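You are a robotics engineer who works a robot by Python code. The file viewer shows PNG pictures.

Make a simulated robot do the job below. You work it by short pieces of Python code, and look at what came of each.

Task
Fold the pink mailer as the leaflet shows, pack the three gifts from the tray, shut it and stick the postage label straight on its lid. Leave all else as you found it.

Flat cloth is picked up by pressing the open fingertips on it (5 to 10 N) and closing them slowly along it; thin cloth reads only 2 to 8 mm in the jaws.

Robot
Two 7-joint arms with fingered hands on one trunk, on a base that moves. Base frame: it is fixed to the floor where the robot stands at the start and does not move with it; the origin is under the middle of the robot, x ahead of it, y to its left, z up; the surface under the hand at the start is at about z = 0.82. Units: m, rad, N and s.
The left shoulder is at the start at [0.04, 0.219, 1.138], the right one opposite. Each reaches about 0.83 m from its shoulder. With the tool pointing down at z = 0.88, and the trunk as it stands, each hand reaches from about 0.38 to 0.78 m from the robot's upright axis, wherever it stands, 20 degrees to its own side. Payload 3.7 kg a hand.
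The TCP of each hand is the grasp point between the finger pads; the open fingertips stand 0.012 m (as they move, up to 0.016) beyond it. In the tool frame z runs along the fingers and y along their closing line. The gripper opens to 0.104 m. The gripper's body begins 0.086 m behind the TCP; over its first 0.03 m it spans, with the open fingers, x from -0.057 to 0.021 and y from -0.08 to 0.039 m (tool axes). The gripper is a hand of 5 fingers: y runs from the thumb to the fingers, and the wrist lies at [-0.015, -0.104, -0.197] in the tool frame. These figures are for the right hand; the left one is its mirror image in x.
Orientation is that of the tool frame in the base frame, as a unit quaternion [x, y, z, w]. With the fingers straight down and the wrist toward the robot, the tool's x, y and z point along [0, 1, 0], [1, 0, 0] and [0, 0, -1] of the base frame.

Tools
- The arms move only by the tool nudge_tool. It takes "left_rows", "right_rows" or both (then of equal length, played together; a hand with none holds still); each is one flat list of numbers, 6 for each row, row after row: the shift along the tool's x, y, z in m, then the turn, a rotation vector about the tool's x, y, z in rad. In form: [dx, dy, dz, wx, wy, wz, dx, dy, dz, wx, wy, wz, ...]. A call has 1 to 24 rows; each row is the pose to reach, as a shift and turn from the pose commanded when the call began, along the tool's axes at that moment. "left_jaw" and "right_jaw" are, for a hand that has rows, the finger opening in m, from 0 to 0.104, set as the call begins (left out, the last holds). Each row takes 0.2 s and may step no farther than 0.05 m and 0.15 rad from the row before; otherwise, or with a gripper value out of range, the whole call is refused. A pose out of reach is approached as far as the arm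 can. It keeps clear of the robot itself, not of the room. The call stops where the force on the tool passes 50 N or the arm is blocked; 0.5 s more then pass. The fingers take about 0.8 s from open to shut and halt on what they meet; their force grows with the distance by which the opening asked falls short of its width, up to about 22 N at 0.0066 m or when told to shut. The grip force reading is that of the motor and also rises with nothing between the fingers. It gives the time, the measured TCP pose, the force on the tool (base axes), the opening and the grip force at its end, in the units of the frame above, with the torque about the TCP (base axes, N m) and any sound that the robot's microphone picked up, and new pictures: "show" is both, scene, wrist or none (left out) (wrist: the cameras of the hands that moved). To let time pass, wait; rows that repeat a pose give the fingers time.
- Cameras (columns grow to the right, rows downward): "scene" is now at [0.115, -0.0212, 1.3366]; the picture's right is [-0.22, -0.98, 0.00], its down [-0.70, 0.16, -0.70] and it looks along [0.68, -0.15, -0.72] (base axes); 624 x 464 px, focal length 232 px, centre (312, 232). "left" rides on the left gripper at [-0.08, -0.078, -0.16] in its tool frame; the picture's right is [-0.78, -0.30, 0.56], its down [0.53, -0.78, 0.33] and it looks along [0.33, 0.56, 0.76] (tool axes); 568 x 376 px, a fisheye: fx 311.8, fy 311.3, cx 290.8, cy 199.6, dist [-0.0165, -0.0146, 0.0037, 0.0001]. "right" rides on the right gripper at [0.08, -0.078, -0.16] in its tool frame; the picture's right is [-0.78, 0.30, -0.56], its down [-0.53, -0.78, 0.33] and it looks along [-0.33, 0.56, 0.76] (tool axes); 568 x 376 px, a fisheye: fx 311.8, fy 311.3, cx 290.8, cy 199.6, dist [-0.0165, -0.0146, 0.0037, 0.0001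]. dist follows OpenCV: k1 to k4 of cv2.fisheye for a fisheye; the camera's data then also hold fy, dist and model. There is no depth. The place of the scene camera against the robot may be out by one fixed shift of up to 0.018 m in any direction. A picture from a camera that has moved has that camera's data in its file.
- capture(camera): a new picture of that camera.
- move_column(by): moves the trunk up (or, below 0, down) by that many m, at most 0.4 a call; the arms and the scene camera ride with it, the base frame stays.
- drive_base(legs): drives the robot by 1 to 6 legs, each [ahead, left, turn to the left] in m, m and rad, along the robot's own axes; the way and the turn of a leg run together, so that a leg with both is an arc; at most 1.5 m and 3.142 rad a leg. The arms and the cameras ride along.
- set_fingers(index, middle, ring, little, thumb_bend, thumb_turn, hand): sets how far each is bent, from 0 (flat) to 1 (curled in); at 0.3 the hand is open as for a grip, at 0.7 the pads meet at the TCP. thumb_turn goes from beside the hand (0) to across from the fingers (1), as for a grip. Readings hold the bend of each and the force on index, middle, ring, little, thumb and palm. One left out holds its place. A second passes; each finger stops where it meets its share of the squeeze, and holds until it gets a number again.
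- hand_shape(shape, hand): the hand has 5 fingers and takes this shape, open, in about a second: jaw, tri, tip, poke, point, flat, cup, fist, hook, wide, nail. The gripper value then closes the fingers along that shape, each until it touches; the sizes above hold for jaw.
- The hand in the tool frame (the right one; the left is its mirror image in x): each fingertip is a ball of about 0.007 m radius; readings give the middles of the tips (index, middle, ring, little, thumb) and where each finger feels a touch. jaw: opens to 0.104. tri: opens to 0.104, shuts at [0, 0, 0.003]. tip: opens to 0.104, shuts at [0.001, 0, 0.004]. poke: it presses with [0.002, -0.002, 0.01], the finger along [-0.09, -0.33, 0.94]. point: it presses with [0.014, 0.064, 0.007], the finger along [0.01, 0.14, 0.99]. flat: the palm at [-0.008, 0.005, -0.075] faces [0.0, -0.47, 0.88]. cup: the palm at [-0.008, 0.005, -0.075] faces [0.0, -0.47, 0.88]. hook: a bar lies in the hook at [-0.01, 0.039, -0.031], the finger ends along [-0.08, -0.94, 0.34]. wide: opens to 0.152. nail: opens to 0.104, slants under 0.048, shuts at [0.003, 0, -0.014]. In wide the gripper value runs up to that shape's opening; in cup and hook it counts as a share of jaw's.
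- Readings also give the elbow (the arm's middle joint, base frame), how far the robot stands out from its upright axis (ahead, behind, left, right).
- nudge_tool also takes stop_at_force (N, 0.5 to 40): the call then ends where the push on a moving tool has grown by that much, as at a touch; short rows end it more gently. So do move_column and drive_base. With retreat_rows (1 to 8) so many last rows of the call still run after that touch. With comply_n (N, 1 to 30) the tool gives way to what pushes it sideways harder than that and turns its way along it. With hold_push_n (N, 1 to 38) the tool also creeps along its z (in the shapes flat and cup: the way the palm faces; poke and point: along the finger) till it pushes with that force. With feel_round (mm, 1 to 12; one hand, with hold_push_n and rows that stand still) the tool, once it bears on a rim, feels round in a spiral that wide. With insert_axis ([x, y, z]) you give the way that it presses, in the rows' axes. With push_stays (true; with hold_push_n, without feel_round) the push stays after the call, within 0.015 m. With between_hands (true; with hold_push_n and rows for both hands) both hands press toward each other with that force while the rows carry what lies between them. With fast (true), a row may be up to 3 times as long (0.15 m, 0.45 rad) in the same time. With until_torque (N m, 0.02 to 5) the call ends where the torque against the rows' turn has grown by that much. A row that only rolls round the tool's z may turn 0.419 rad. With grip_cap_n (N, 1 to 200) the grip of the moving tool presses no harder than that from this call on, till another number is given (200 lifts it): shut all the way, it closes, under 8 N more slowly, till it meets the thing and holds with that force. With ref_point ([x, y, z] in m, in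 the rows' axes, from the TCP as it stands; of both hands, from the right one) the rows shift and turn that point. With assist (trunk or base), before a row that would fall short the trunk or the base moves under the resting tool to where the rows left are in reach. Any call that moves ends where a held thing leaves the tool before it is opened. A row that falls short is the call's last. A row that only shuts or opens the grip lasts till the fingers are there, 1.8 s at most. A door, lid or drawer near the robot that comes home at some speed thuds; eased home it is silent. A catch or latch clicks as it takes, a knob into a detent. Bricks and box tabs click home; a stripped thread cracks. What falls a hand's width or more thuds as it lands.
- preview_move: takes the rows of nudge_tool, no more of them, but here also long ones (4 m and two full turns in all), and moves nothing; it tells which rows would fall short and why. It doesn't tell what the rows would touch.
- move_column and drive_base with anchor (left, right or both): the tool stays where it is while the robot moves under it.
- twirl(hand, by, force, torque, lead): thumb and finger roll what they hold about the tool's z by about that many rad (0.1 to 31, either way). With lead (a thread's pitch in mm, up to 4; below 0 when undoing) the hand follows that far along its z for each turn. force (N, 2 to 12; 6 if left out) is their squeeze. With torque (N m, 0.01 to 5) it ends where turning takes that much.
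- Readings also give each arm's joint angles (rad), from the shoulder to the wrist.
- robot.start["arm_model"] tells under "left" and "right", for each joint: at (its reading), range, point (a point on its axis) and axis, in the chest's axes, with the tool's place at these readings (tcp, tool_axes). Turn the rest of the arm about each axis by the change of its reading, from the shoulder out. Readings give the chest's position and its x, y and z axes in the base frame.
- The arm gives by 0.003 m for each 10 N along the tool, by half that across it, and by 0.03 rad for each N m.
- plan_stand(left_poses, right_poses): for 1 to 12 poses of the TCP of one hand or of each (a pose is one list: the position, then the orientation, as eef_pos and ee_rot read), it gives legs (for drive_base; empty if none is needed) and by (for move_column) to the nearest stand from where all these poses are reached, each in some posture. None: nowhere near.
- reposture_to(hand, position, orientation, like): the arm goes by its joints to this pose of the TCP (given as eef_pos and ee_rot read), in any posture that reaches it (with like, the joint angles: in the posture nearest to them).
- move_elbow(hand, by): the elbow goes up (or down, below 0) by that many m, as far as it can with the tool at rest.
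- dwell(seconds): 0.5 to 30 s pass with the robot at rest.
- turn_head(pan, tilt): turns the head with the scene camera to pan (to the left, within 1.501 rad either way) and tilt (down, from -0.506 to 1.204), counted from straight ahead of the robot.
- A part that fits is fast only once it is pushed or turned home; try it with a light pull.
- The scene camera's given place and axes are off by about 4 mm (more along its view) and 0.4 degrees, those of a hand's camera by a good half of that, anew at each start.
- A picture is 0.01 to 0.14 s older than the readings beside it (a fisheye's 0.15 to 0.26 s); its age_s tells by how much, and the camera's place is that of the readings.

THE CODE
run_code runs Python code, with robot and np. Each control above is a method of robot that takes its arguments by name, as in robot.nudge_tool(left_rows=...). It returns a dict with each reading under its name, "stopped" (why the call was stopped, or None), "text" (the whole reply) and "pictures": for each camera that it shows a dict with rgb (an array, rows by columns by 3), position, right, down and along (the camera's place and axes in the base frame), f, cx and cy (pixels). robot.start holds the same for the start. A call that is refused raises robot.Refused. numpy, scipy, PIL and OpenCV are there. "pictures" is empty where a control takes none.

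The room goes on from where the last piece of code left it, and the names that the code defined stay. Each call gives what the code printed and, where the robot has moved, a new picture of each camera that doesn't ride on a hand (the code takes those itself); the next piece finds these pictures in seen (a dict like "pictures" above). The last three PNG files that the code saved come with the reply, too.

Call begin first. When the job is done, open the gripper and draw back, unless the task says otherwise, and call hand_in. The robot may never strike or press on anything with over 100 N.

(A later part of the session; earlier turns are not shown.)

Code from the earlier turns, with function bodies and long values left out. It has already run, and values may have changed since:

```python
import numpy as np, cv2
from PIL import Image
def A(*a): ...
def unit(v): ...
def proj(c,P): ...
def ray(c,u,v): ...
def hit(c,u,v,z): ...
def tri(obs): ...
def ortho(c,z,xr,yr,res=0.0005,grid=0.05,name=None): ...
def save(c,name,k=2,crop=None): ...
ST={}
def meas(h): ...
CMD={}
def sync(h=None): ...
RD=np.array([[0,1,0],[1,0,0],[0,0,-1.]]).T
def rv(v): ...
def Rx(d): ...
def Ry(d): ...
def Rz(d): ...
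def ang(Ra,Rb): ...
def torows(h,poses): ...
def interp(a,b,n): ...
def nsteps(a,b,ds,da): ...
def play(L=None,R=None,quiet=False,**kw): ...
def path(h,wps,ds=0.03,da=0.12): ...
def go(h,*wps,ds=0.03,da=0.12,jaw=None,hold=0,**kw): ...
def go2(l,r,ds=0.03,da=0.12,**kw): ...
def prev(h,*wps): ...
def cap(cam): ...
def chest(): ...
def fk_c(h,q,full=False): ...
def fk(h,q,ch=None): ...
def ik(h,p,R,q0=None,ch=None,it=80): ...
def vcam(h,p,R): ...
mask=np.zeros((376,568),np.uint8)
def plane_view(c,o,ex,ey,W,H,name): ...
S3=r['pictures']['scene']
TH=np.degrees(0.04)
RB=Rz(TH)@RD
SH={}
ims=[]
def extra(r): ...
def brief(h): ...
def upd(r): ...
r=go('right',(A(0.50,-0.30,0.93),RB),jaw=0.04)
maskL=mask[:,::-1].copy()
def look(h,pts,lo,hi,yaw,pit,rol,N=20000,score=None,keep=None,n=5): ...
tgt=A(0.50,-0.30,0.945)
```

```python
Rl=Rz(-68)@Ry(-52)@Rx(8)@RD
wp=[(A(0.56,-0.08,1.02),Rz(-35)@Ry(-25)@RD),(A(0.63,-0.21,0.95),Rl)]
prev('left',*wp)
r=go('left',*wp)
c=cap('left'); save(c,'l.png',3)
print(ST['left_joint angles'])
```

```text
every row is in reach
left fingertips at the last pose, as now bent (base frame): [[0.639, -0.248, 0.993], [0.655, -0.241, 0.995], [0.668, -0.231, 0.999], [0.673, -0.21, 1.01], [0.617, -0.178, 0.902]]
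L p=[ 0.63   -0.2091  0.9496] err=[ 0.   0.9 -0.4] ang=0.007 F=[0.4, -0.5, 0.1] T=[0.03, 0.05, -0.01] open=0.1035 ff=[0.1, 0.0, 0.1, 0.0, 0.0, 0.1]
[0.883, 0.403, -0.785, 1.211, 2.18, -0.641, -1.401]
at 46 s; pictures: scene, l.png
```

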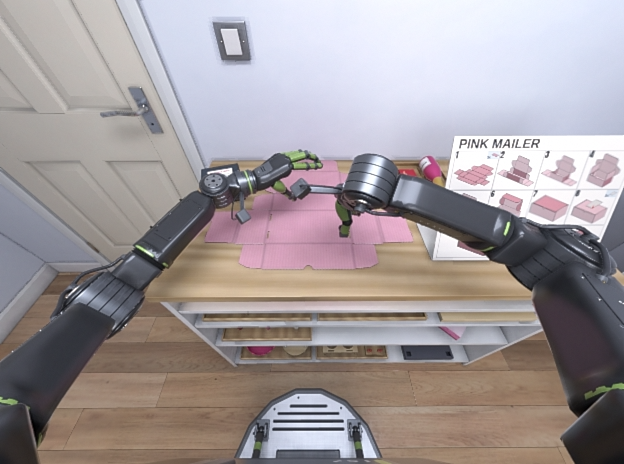

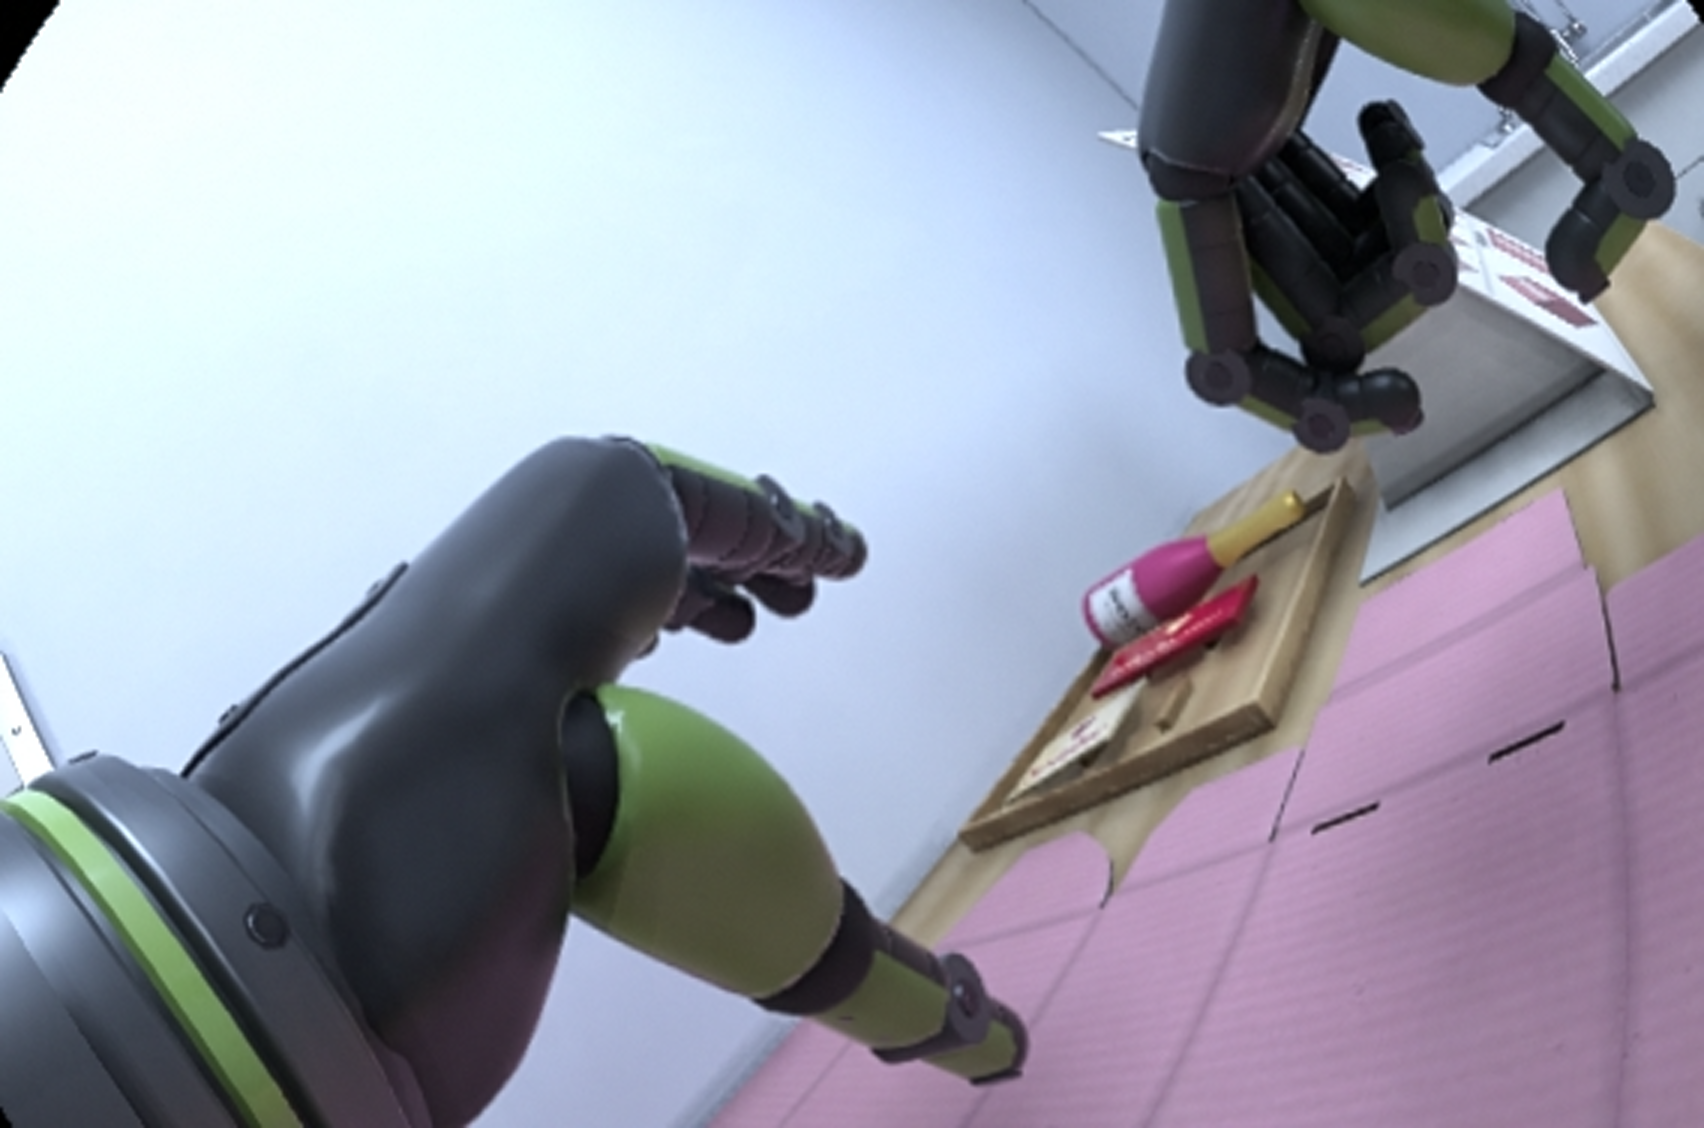

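```python
r=go('right',(A(0.47,-0.235,0.905),RB))
def sideview(c,h,x=0.0,yr=(-0.07,0.09),zr=(-0.10,0.025),res=0.0002):
    p,R=meas(h)
    ys=np.arange(yr[0],yr[1],res); zs=np.arange(zr[0],zr[1],res)
    Y,Z=np.meshgrid(ys,zs); P=p+np.stack([np.full_like(Y,x),Y,Z],-1)@R.T
    uv=proj(c,P).astype(np.float32); im=cv2.remap(c['rgb'],uv[...,0],uv[...,1],cv2.INTER_CUBIC)
    im=(255*(im/255.)**0.6).astype(np.uint8); ov=im.copy()
    for y in np.arange(np.ceil(yr[0]*100)/100,yr[1],0.01):
        j=int(round((y-yr[0])/res)); cv2.line(ov,(j,0),(j,im.shape[0]),(0,120,255),1); cv2.putText(im,'%d'%round(y*1000),(j+2,12),0,0.4,(0,0,255),1)
    for z in np.arange(np.ceil(zr[0]*100)/100,zr[1],0.01):
        i=int(round((z-zr[0])/res)); cv2.line(ov,(0,i),(im.shape[1],i),(0,120,255),1); cv2.putText(im,'%d'%round(z*1000),(2,i-2),0,0.4,(0,0,255),1)
    im=cv2.addWeighted(im,0.75,ov,0.25,0)
    for t in np.array(ST[h+'_fingertips'])[[0,4]]:
        cv2.circle(im,(int((t[1]-yr[0])/res),int((t[2]-zr[0])/res)),int(0.007/res),(255,0,0),1)
    return im
ims=[sideview(cap('left'),'right')]
r=go('right',CMD['right'],jaw=0.015,hold=2,quiet=True); ims.append(sideview(cap('left'),'right'))
upd(robot.hand_shape(shape='poke',hand='right')); ims.append(sideview(cap('left'),'right'))
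upd(robot.hand_shape(shape='point',hand='right')); ims.append(sideview(cap('left'),'right',x=0.014))
save(np.vstack([np.hstack(ims[:2]),np.hstack(ims[2:])]),'a.png',1)
```

```text
R p=[ 0.4684 -0.2345  0.9053] err=[-1.6  0.5  0.3] ang=0.008 F=[0.2, 0.8, -0.5] T=[0.0, 0.01, -0.02] open=0.0412 ff=[0.1, 0.0, 0.0, 0.1, 0.1, 0.0]
at 52 s; pictures: scene, a.png
```

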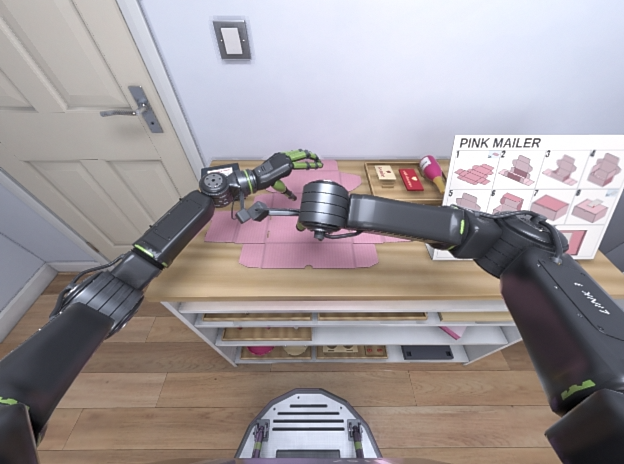

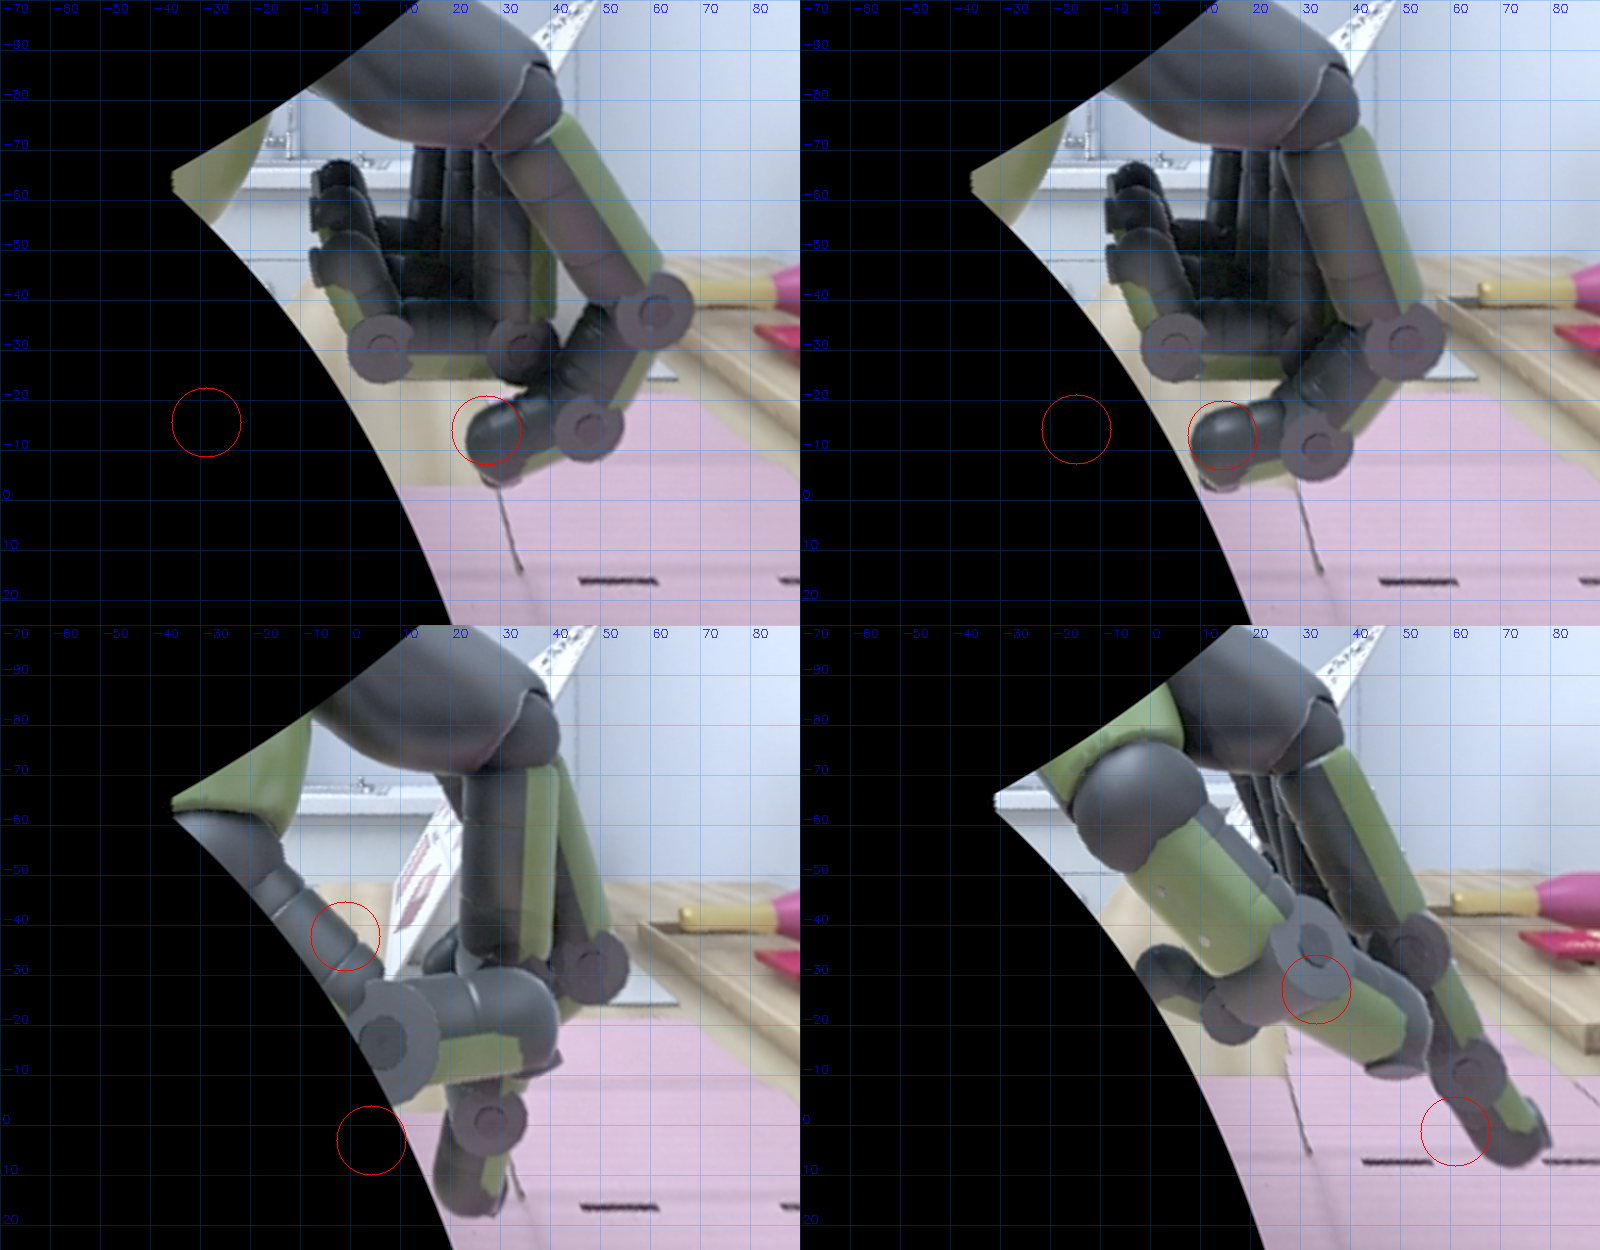

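```python
def snap(cam,wait=True):
    if wait: upd(robot.dwell(seconds=0.5))
    c=cap(cam)
    if cam!='scene': c['hand']=cam; c['tool']=meas(cam)
    return c
upd(robot.hand_shape(shape='fist',hand='right')); 
go('right',(A(0.47,-0.40,0.98),RB),quiet=True)
go('left',(A(0.56,-0.06,1.02),Rz(-35)@Ry(-25)@RD),(A(0.48,0.05,1.02),RB),quiet=True)
upd(robot.hand_shape(shape='fist',hand='left'))
VR=[]
for p,R in [(A(0.56,-0.40,0.93),RB),(A(0.58,-0.33,0.95),Rz(35)@RD),(A(0.52,-0.42,0.93),Rz(-15)@Ry(10)@RD),(A(0.60,-0.30,0.90),Rz(15)@Ry(15)@RD),(A(0.70,-0.38,0.96),Rz(10)@RD),(A(0.45,-0.30,0.90),Rz(0)@Ry(-10)@RD)]:
    r=go('right',(p,R),quiet=True); VR.append(snap('right'))
go('right',(A(0.45,-0.42,1.0),RB),quiet=True)
VL=[]
for p,R in [(A(0.56,-0.05,0.93),RB),(A(0.58,-0.12,0.95),Rz(-35)@RD),(A(0.52,-0.02,0.93),Rz(15)@Ry(10)@RD),(A(0.60,-0.14,0.90),Rz(-15)@Ry(15)@RD),(A(0.70,-0.06,0.98),Rz(-10)@RD),(A(0.45,-0.14,0.90),Rz(0)@Ry(-10)@RD)]:
    r=go('left',(p,R),quiet=True); VL.append(snap('left'))
go('left',(A(0.45,0.0,1.0),RB),quiet=True)
def grid(ims,n): 
    ims=list(ims)
    while len(ims)%n: ims.append(np.zeros_like(ims[0]))
    return np.vstack([np.hstack(ims[i:i+n]) for i in range(0,len(ims),n)])
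save(grid([c['rgb'] for c in VR],3),'a.png',1.1); save(grid([c['rgb'] for c in VL],3),'b.png',1.1)
```

```text
at 95 s; pictures: scene, a.png, b.png
```

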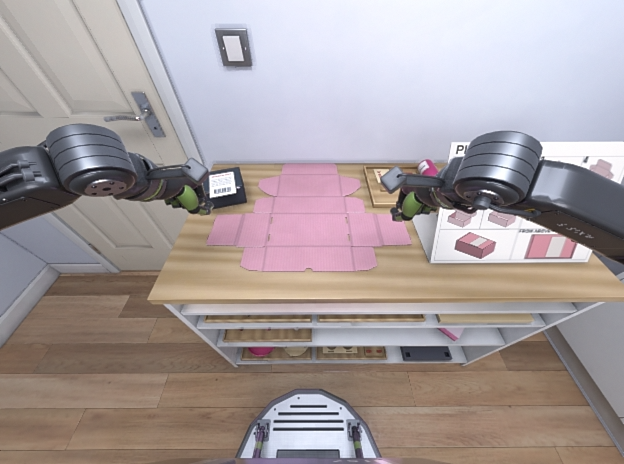

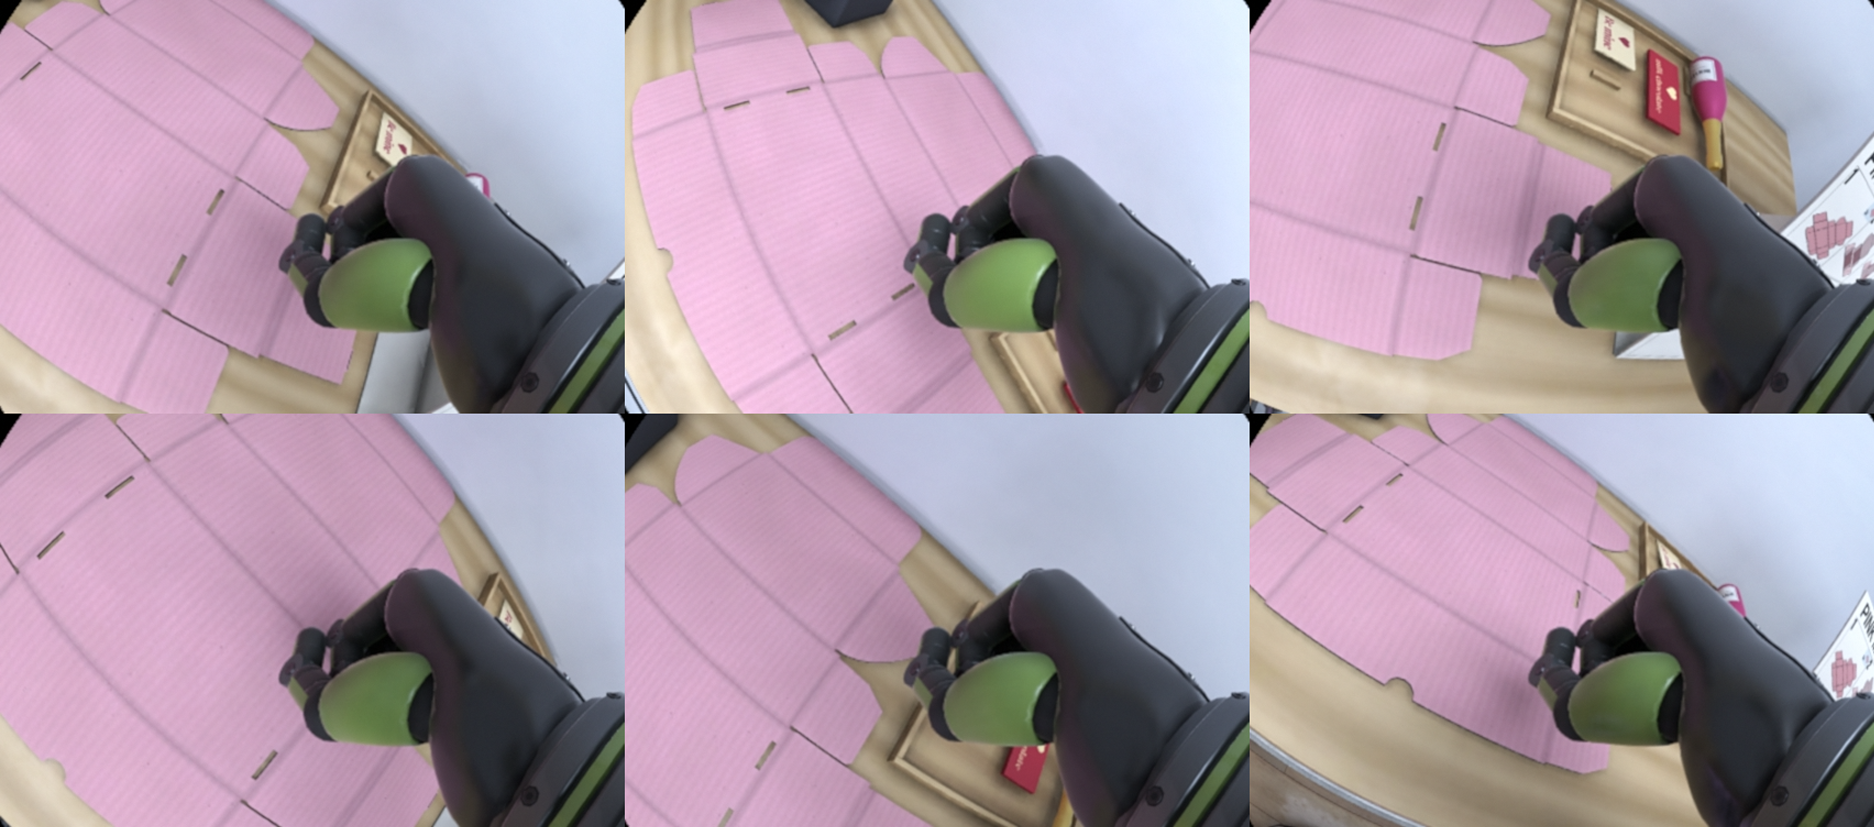

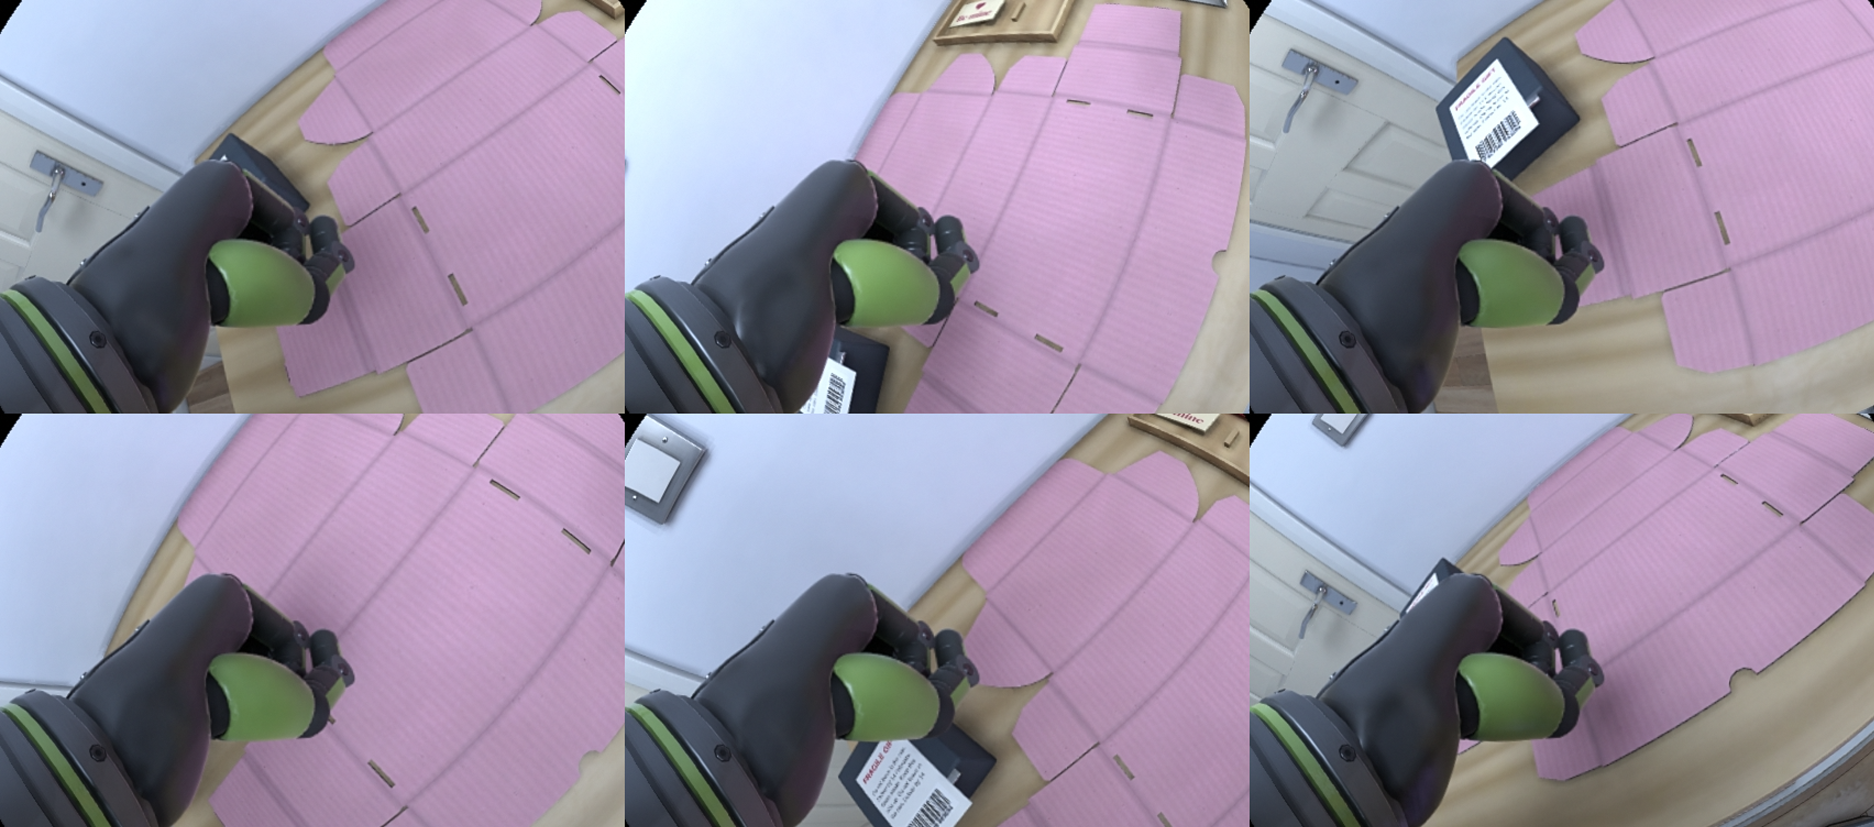

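```python
from scipy.optimize import least_squares
from scipy import ndimage as ndi
slots0=np.array([[0.618,-0.097,0.821],[0.547,-0.100,0.821],[0.628,-0.334,0.821],[0.556,-0.337,0.821]])
def pinkness(im):
    im=im.astype(float); return (im[...,2]-im[...,1])/(im.sum(-1)/3+10)
def findslot(c,P):
    res=0.0003; xr=(P[0]-0.028,P[0]+0.028); yr=(P[1]-0.016,P[1]+0.016)
    im=ortho(c,P[2],xr,yr,res=res,grid=0); k=pinkness(im); g=im.astype(float).sum(-1)
    med=np.median(k); m=(k<med*0.3)|(g<0.65*np.median(g))
    if med<0.05 or m[0].any() or m[-1].any() or m[:,0].any() or m[:,-1].any(): 
        pass
    lab,n=ndi.label(m); best=None
    for i in range(1,n+1):
        ii,jj=np.nonzero(lab==i)
        L=(ii.max()-ii.min())*res; W=(jj.max()-jj.min())*res
        if 0.024<L<0.033 and 0.002<W<0.009 and med>0.05: best=A(xr[1]-ii.mean()*res,yr[1]-jj.mean()*res,P[2])
    return None if best is None else proj(c,best)
obs=[]
for c in VR+VL:
    for k,P in enumerate(slots0):
        uv=proj(c,P)
        if not(5<uv[0]<563 and 5<uv[1]<371): continue
        f=findslot(c,P)
        if f is not None: obs.append((c,k,f))
print(len(obs))
for k in range(4):
    for h in('left','right'):
        o=[(c,*f) for c,kk,f in obs if kk==k and c['hand']==h]
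        if len(o)>1: print(k,h,len(o),tri(o))
def corr(c,x):
    p,R=c['tool']; d=dict(c); dR=R@rv(x[3:6])@R.T
    d['position']=c['position']+R@x[:3]
    for k in('right','down','along'): d[k]=dR@c[k]
    return d
def resid(x):
    out=[]
    for c,k,f in obs:
        d=corr(c,x[0:6] if c['hand']=='left' else x[6:12]); out+=list((proj(d,A(x[12+2*k],x[13+2*k],x[20]))-f)/0.7)
    out+=list(x[0:3]/0.003)+list(x[6:9]/0.003)+list(x[3:6]/0.005)+list(x[9:12]/0.005)
    return np.array(out)
x0=np.r_[np.zeros(12),slots0[:,:2].ravel(),0.821]
print(np.sqrt(np.mean(resid(x0)**2)))
s=least_squares(resid,x0); print(s.x, np.sqrt(np.mean(s.fun[:-12]**2))*0.7); print(np.round(s.fun[:-12].reshape(-1,2)*0.7,1).tolist())
```

```text
32
0 left 5 (array([ 0.6176, -0.1   ,  0.8245]), [0.0004, 0.0008, 0.0006, 0.0012, 0.0008])
0 right 4 (array([ 0.6154, -0.0975,  0.8237]), [0.0008, 0.0015, 0.0005, 0.0005])
1 left 4 (array([ 0.5475, -0.103 ,  0.824 ]), [0.0004, 0.0002, 0.0002, 0.0005])
1 right 3 (array([ 0.5447, -0.1005,  0.8237]), [0.0014, 0.0007, 0.0008])
2 left 4 (array([ 0.6258, -0.3318,  0.8253]), [0.0006, 0.001, 0.0016, 0.0005])
2 right 5 (array([ 0.6233, -0.3317,  0.8258]), [0.0004, 0.002, 0.0019, 0.0006, 0.0007])
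3 left 3 (array([ 0.556 , -0.3345,  0.8256]), [0.001, 0.0014, 0.0005])
3 right 4 (array([ 0.5526, -0.3343,  0.8292]), [0.0008, 0.0019, 0.0018, 0.0003])
2.4907922671651597
[ 0.0014 -0.0005 -0.0013 -0.0004 -0.0032 -0.0001 -0.0016  0.0026  0.0017 -0.004   0.0002 -0.0015  0.6175 -0.0994  0.5473 -0.1024  0.6268 -0.3325  0.5567
 -0.3353  0.8252] 0.42791132144764427
[[-0.1, -0.4], [0.1, -0.2], [0.1, -0.3], [-0.0, -0.3], [-0.1, -0.4], [0.2, -0.1], [0.2, -0.0], [-0.0, 0.3], [0.0, 0.7], [-0.4, 0.3], [-0.2, 0.3], [-0.1, -0.4], [-0.2, -0.2], [0.1, 0.1], [0.4, 0.1], [0.0, 0.3], [-0.2, -0.4], [0.3, -0.1], [0.0, -0.4], [-0.6, 0.3], [-0.1, 0.2], [-0.4, -0.9], [-0.2, -0.9], [-0.3, -0.4], [0.1, -0.1], [-0.5, 0.0], [-0.5, 1.0], [-1.0, 0.8], [1.0, -0.0], [0.5, 0.4], [1.0, 0.2], [1.0, 0.0]]
at 95 s; pictures: none, as the robot has not moved
```

```python
CAL={'left':s.x[0:6].copy(),'right':s.x[6:12].copy()}
SL=s.x[12:20].reshape(4,2); ZC=0.825
def snap(cam,wait=True):
    if wait: upd(robot.dwell(seconds=0.5))
    c=cap(cam)
    if cam!='scene':
        c['hand']=cam; c['tool']=meas(cam); c=corr(c,CAL[cam])
    return c
VC=[corr(c,CAL[c['hand']]) for c in VR+VL]
ey=unit(SL[0]+SL[1]-SL[2]-SL[3]); th=np.degrees(np.arctan2(-ey[0],ey[1]))
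BOX={'o':np.r_[SL.mean(0),ZC],'th':th}; print(BOX)
def W(x,y,z=0): return BOX['o']+Rz(BOX['th'])@A(x,y,z)
def Bx(p): return (np.array(p)-BOX['o'])@Rz(BOX['th'])
mf=np.zeros((376,568),np.uint8); cv2.fillPoly(mf,[np.array([[248,240],[268,190],[310,180],[370,135],[400,135],[470,190],[568,250],[568,376],[410,376],[385,310],[280,305]])],1)
mf=cv2.dilate(mf,np.ones((15,15),np.uint8))
def bortho(cs,z,xr,yr,res=0.0005,grid=0.02,name=None,usemask=False,gam=1):
    xs=np.arange(xr[1],xr[0],-res); ys=np.arange(yr[1],yr[0],-res)
    X,Y=np.meshgrid(xs,ys,indexing='ij'); P=BOX['o']+np.stack([X,Y,np.full_like(X,z)],-1)@Rz(BOX['th']).T
    acc=0; ws=0
    for c in (cs if isinstance(cs,list) else [cs]):
        uv=proj(c,P).astype(np.float32); im=cv2.remap(c['rgb'],uv[...,0],uv[...,1],cv2.INTER_CUBIC).astype(float)
        ok=np.ones(c['rgb'].shape[:2],np.float32)
        if usemask: ok=ok*(1-(mf if c['hand']=='right' else mf[:,::-1])); ok[:25,:25]=0; ok[:25,-25:]=0
        w=cv2.remap(ok,uv[...,0],uv[...,1],cv2.INTER_NEAREST); d=np.linalg.norm(P-c['position'],axis=-1)
        w=w*(0.25/d)**6; acc=acc+im*w[...,None]; ws=ws+w
    im=np.clip(acc/(ws[...,None]+1e-9),0,255); im=(255*(im/255)**gam).astype(np.uint8)
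    if grid:
        ov=im.copy()
        for x in np.arange(np.ceil(xr[0]/grid)*grid,xr[1],grid):
            i=int(round((xr[1]-x)/res)); cv2.line(ov,(0,i),(im.shape[1],i),(0,120,255),1)
            for o in(im,ov): cv2.putText(o,'%d'%round(x*1000),(2,i-2),0,0.4,(0,0,255),1)
        for y in np.arange(np.ceil(yr[0]/grid)*grid,yr[1],grid):
            j=int(round((yr[1]-y)/res)); cv2.line(ov,(j,0),(j,im.shape[0]),(0,120,255),1)
            for o in(im,ov): cv2.putText(o,'%d'%round(y*1000),(j+2,12),0,0.4,(0,0,255),1)
        im=cv2.addWeighted(im,0.75,ov,0.25,0)
    if name: Image.fromarray(im).save(name)
    return im
_=bortho(VC,0,(-0.17,0.10),(-0.32,0.02),res=0.00025,name='a.png',usemask=True)
_=bortho(VC,0,(0.05,0.38),(-0.32,0.02),res=0.00025,name='b.png',usemask=True)
_=bortho(VC,0,(-0.25,0.40),(-0.45,0.42),res=0.0005,grid=0.05,name='c.png',usemask=True)
```

```text
{'o': array([ 0.5871, -0.2174,  0.825 ]), 'th': np.float64(2.288758701555182)}
at 95 s; pictures: a.png, b.png, c.png
```

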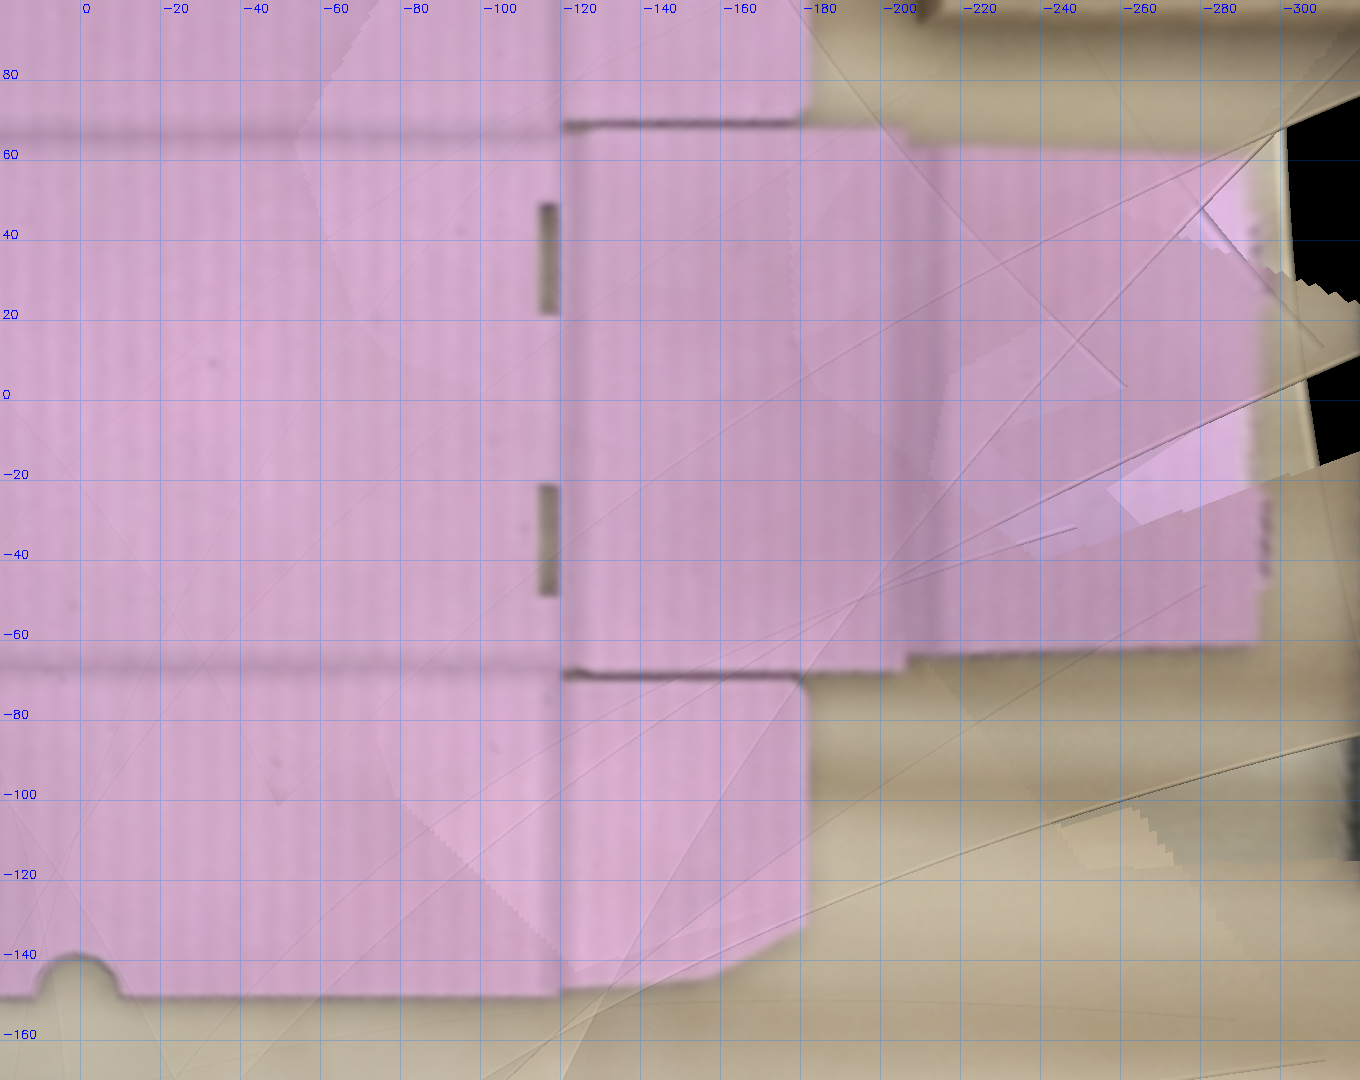

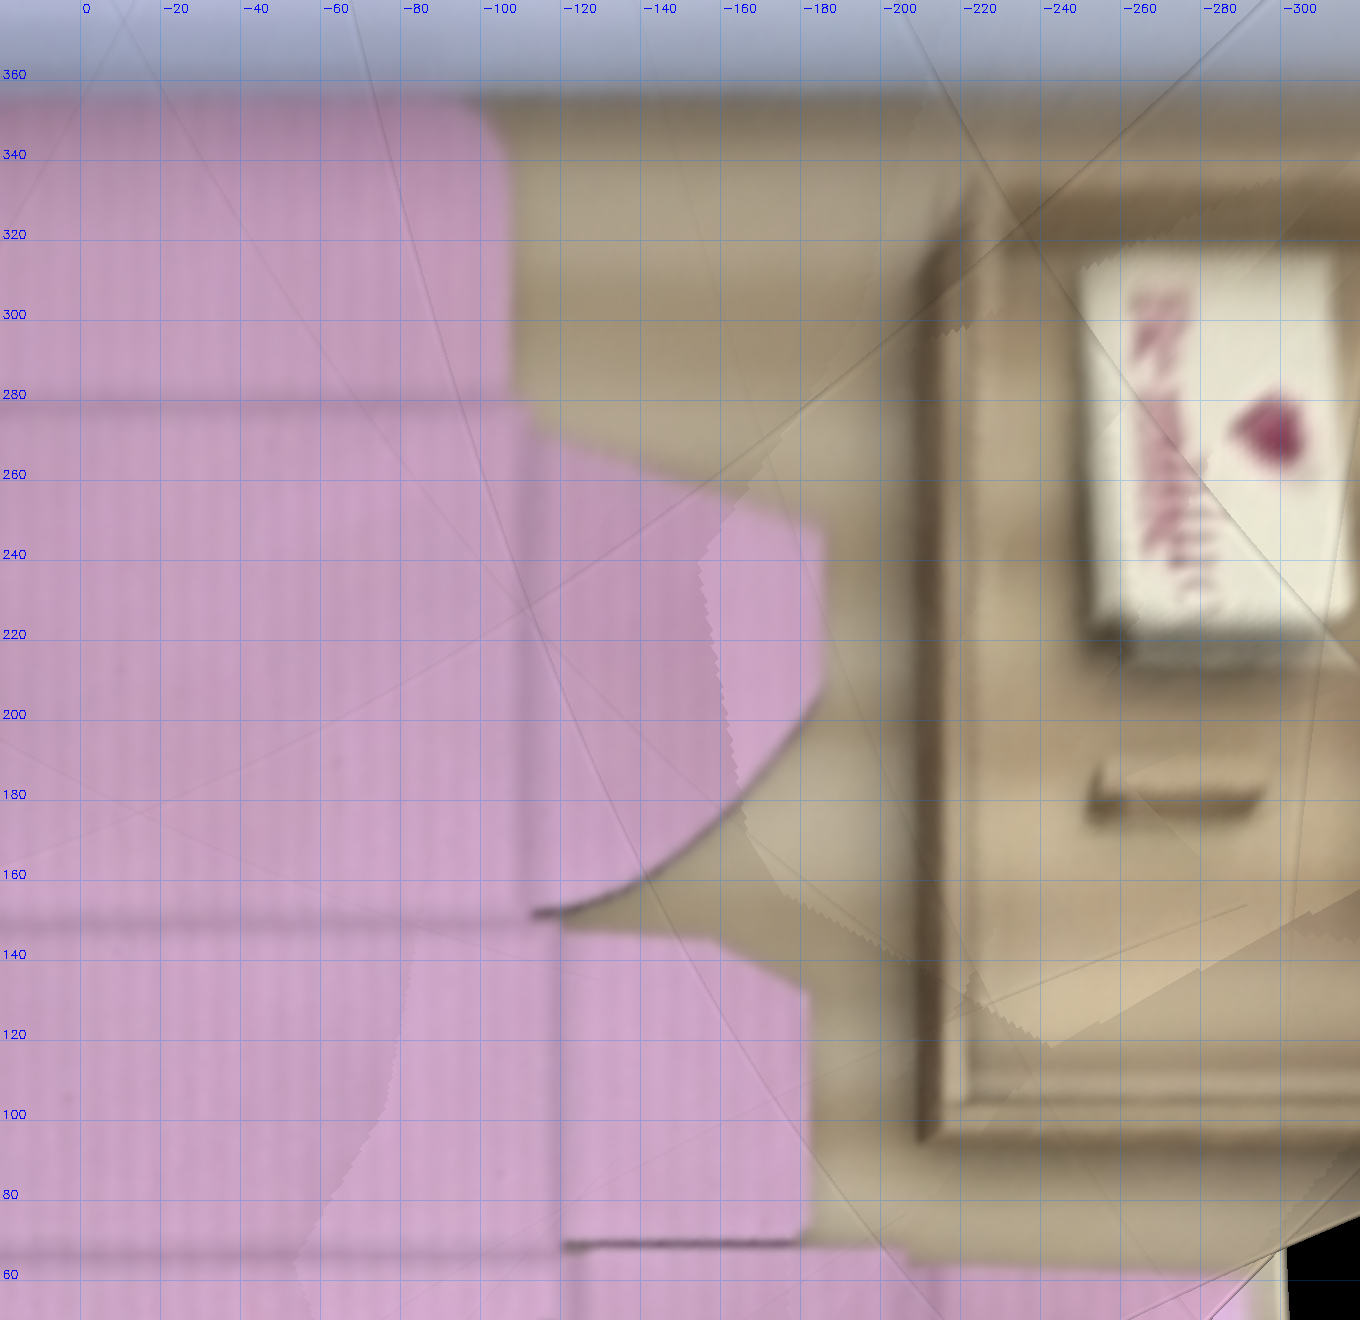

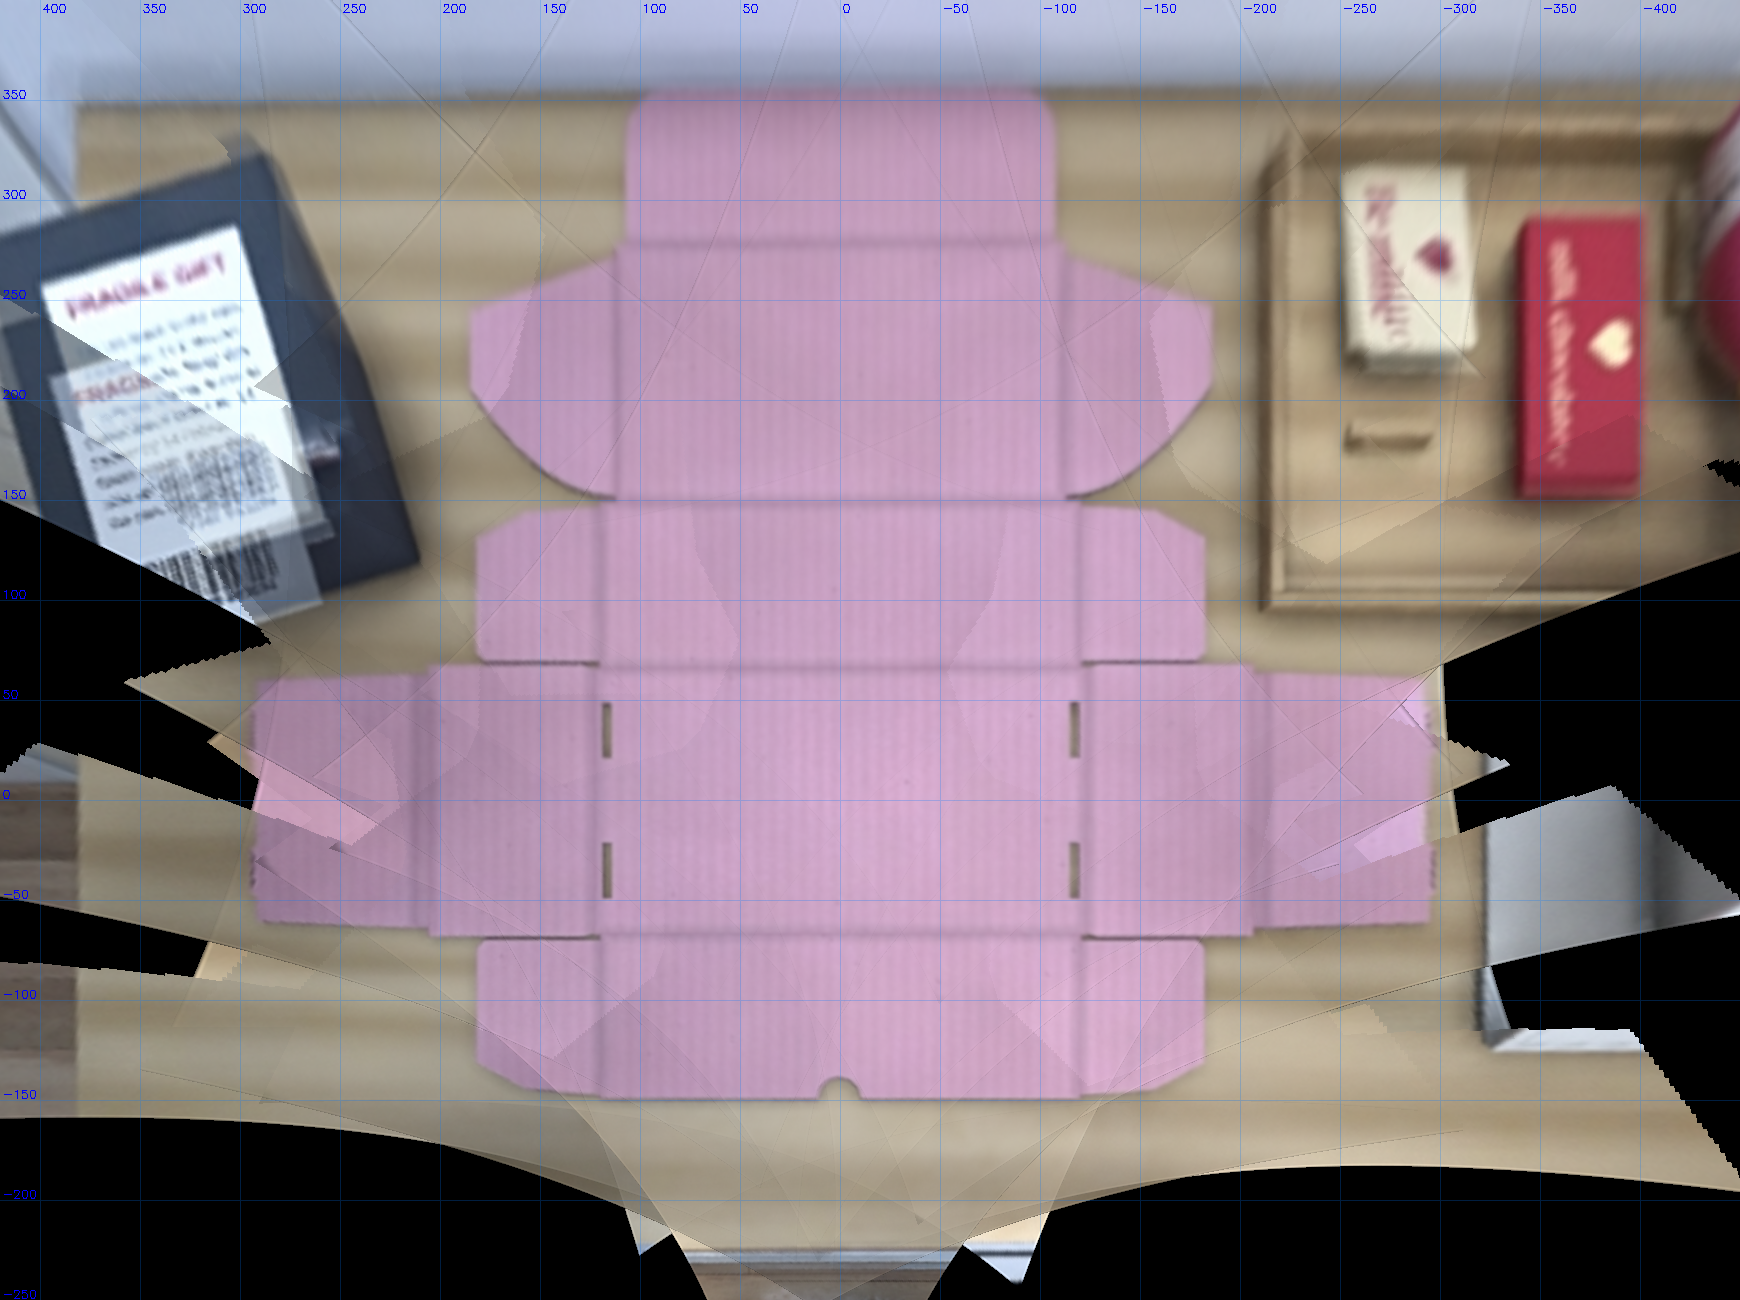

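```python
def RBx(yaw=0,pit=0,rol=0):
    # yaw about up; pit>0 swings the fingers toward the tool's +y (away from the wrist); rol about the tool's y
    return Rz(BOX['th']+yaw)@Ry(-pit)@Rx(rol)@RD
def tips(h): 
    p,R=meas(h); return p+np.array(ST[h+'_fingertips'])@R.T
def at(h,P,R,off):
    return (np.array(P)-R@np.array(off),R)
def tipoff(h,i=0): return np.array(ST[h+'_fingertips'][i],float)
def touch(h,d,dist,F=2.5,step=0.002,**kw):
    p,R=CMD[h]; return go(h,(p+unit(d)*dist,R),ds=max(step,dist/24+1e-9),stop_at_force=F,**kw)
upd(robot.hand_shape(shape='poke',hand='left')); upd(robot.dwell(seconds=0.5))
print(ST['left_fingertips'])
Rl=RBx(-60)
o=tipoff('left')
go('left',at('left',W(-0.19,0.10,0.06),Rl,o),at('left',W(-0.19,0.10,0.02),Rl,o))
r=touch('left',[0,0,-1],0.025); print(r['text']); print(Bx(tips('left')[0]))
```

```text
[[-0.0024, 0.0016, 0.0032], [0.0098, -0.0043, -0.0476], [0.0258, -0.0072, -0.0541], [0.0365, -0.0079, -0.0627], [-0.0057, -0.0035, -0.0405]]
L p=[ 0.3939 -0.1231  0.8467] err=[-0.5 -0.7 -1.5] ang=0.005 F=[-0.3, 0.8, 0.3] T=[0.01, 0.01, -0.01] open=0.0000 ff=[0.1, 0.0, 0.1, 0.0, 0.0, 0.0]
L p=[ 0.3942 -0.1224  0.8309] err=[-0.2  0.   7.7] ang=0.005 F=[-0.6, -0.3, 0.4] T=[0.0, -0.02, 0.02] open=0.0000 ff=[0.9, 0.0, 0.0, 0.0, 0.0, 0.0]
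  >> ['left_touch: [[-0.0048, 0.0033, 0.0125], -, -, -, -]', "stopped in row 11 (left hand): the force on the tool changed by as much as was asked; the commanded pose now lies on the row's line, as far along as the tool got"]
t: 102.1
left_eef_pos: [0.3942, -0.1224, 0.8309]
left_ee_rot: [0.961, 0.277, -0.002, 0.001]
left_contact_force: [-0.6, -0.3, 0.4]
left_torque: [0.0, -0.02, 0.02]
left_opening: 0.0
left_grasp_force: 0.1
left_shape: poke
left_bend: [0.71, 0.93, 0.95, 0.96, 1.0, 1.0]
left_finger forces: [0.9, 0.0, 0.0, 0.0, 0.0, 0.0]
left_fingertips: [[-0.0024, 0.0016, 0.0032], [0.0098, -0.0043, -0.0476], [0.0258, -0.0072, -0.0541], [0.0365, -0.0079, -0.0627], [-0.0057, -0.0035, -0.0405]]
left_touch: [[-0.0048, 0.0033, 0.0125], -, -, -, -]
left_joint angles: [1.189, 0.915, -1.578, 2.079, 1.089, -0.777, 0.206]
left_elbow: [0.2175, 0.2306, 1.0803]
right_eef_pos: [0.4506, -0.4209, 0.9995]
right_ee_rot: [0.693, 0.721, -0.001, 0.002]
right_contact_force: [0.2, 0.6, 0.1]
right_torque: [-0.04, 0.0, -0.01]
right_opening: 0.0962
right_grasp_force: 0.0
right_shape: fist
right_bend: [1.0, 1.0, 1.0, 1.0, 0.85, 0.84]
right_finger forces: [0.0, 0.1, 0.0, 0.1, 0.0, 0.0]
right_fingertips: [[0.0061, -0.0055, -0.0575], [-0.0104, -0.0068, -0.0575], [-0.0251, -0.0105, -0.0628], [-0.0374, -0.0105, -0.0668], [0.0202, 0.0176, -0.019]]
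right_joint angles: [1.323, 0.998, -1.134, 2.258, -2.136, 1.588, -1.993]
right_elbow: [0.2452, -0.7039, 1.1206]
left joints allow a turn about the tool's z of: [3.316, -2.443]
trunk travel left (down, up): [-0.396, 0.075]
robot x, y, heading: [-0.0028, -0.2363, 0.036]
stands out: [0.484, 0.346, 0.52, 0.546]
chest position: [0.0025, -0.2359, 1.1587]
chest axes: [[0.9993, 0.0385, -0.0017], [-0.0385, 0.9993, 0.0003], [0.0017, -0.0002, 1.0]]
head pan, tilt: [-0.002, 0.85]
stopped in row 11 (left hand): the force on the tool changed by as much as was asked; the commanded pose now lies on the row's line, as far along as the tool got
[-0.1902  0.1     0.0027]
at 102 s; pictures: scene
```

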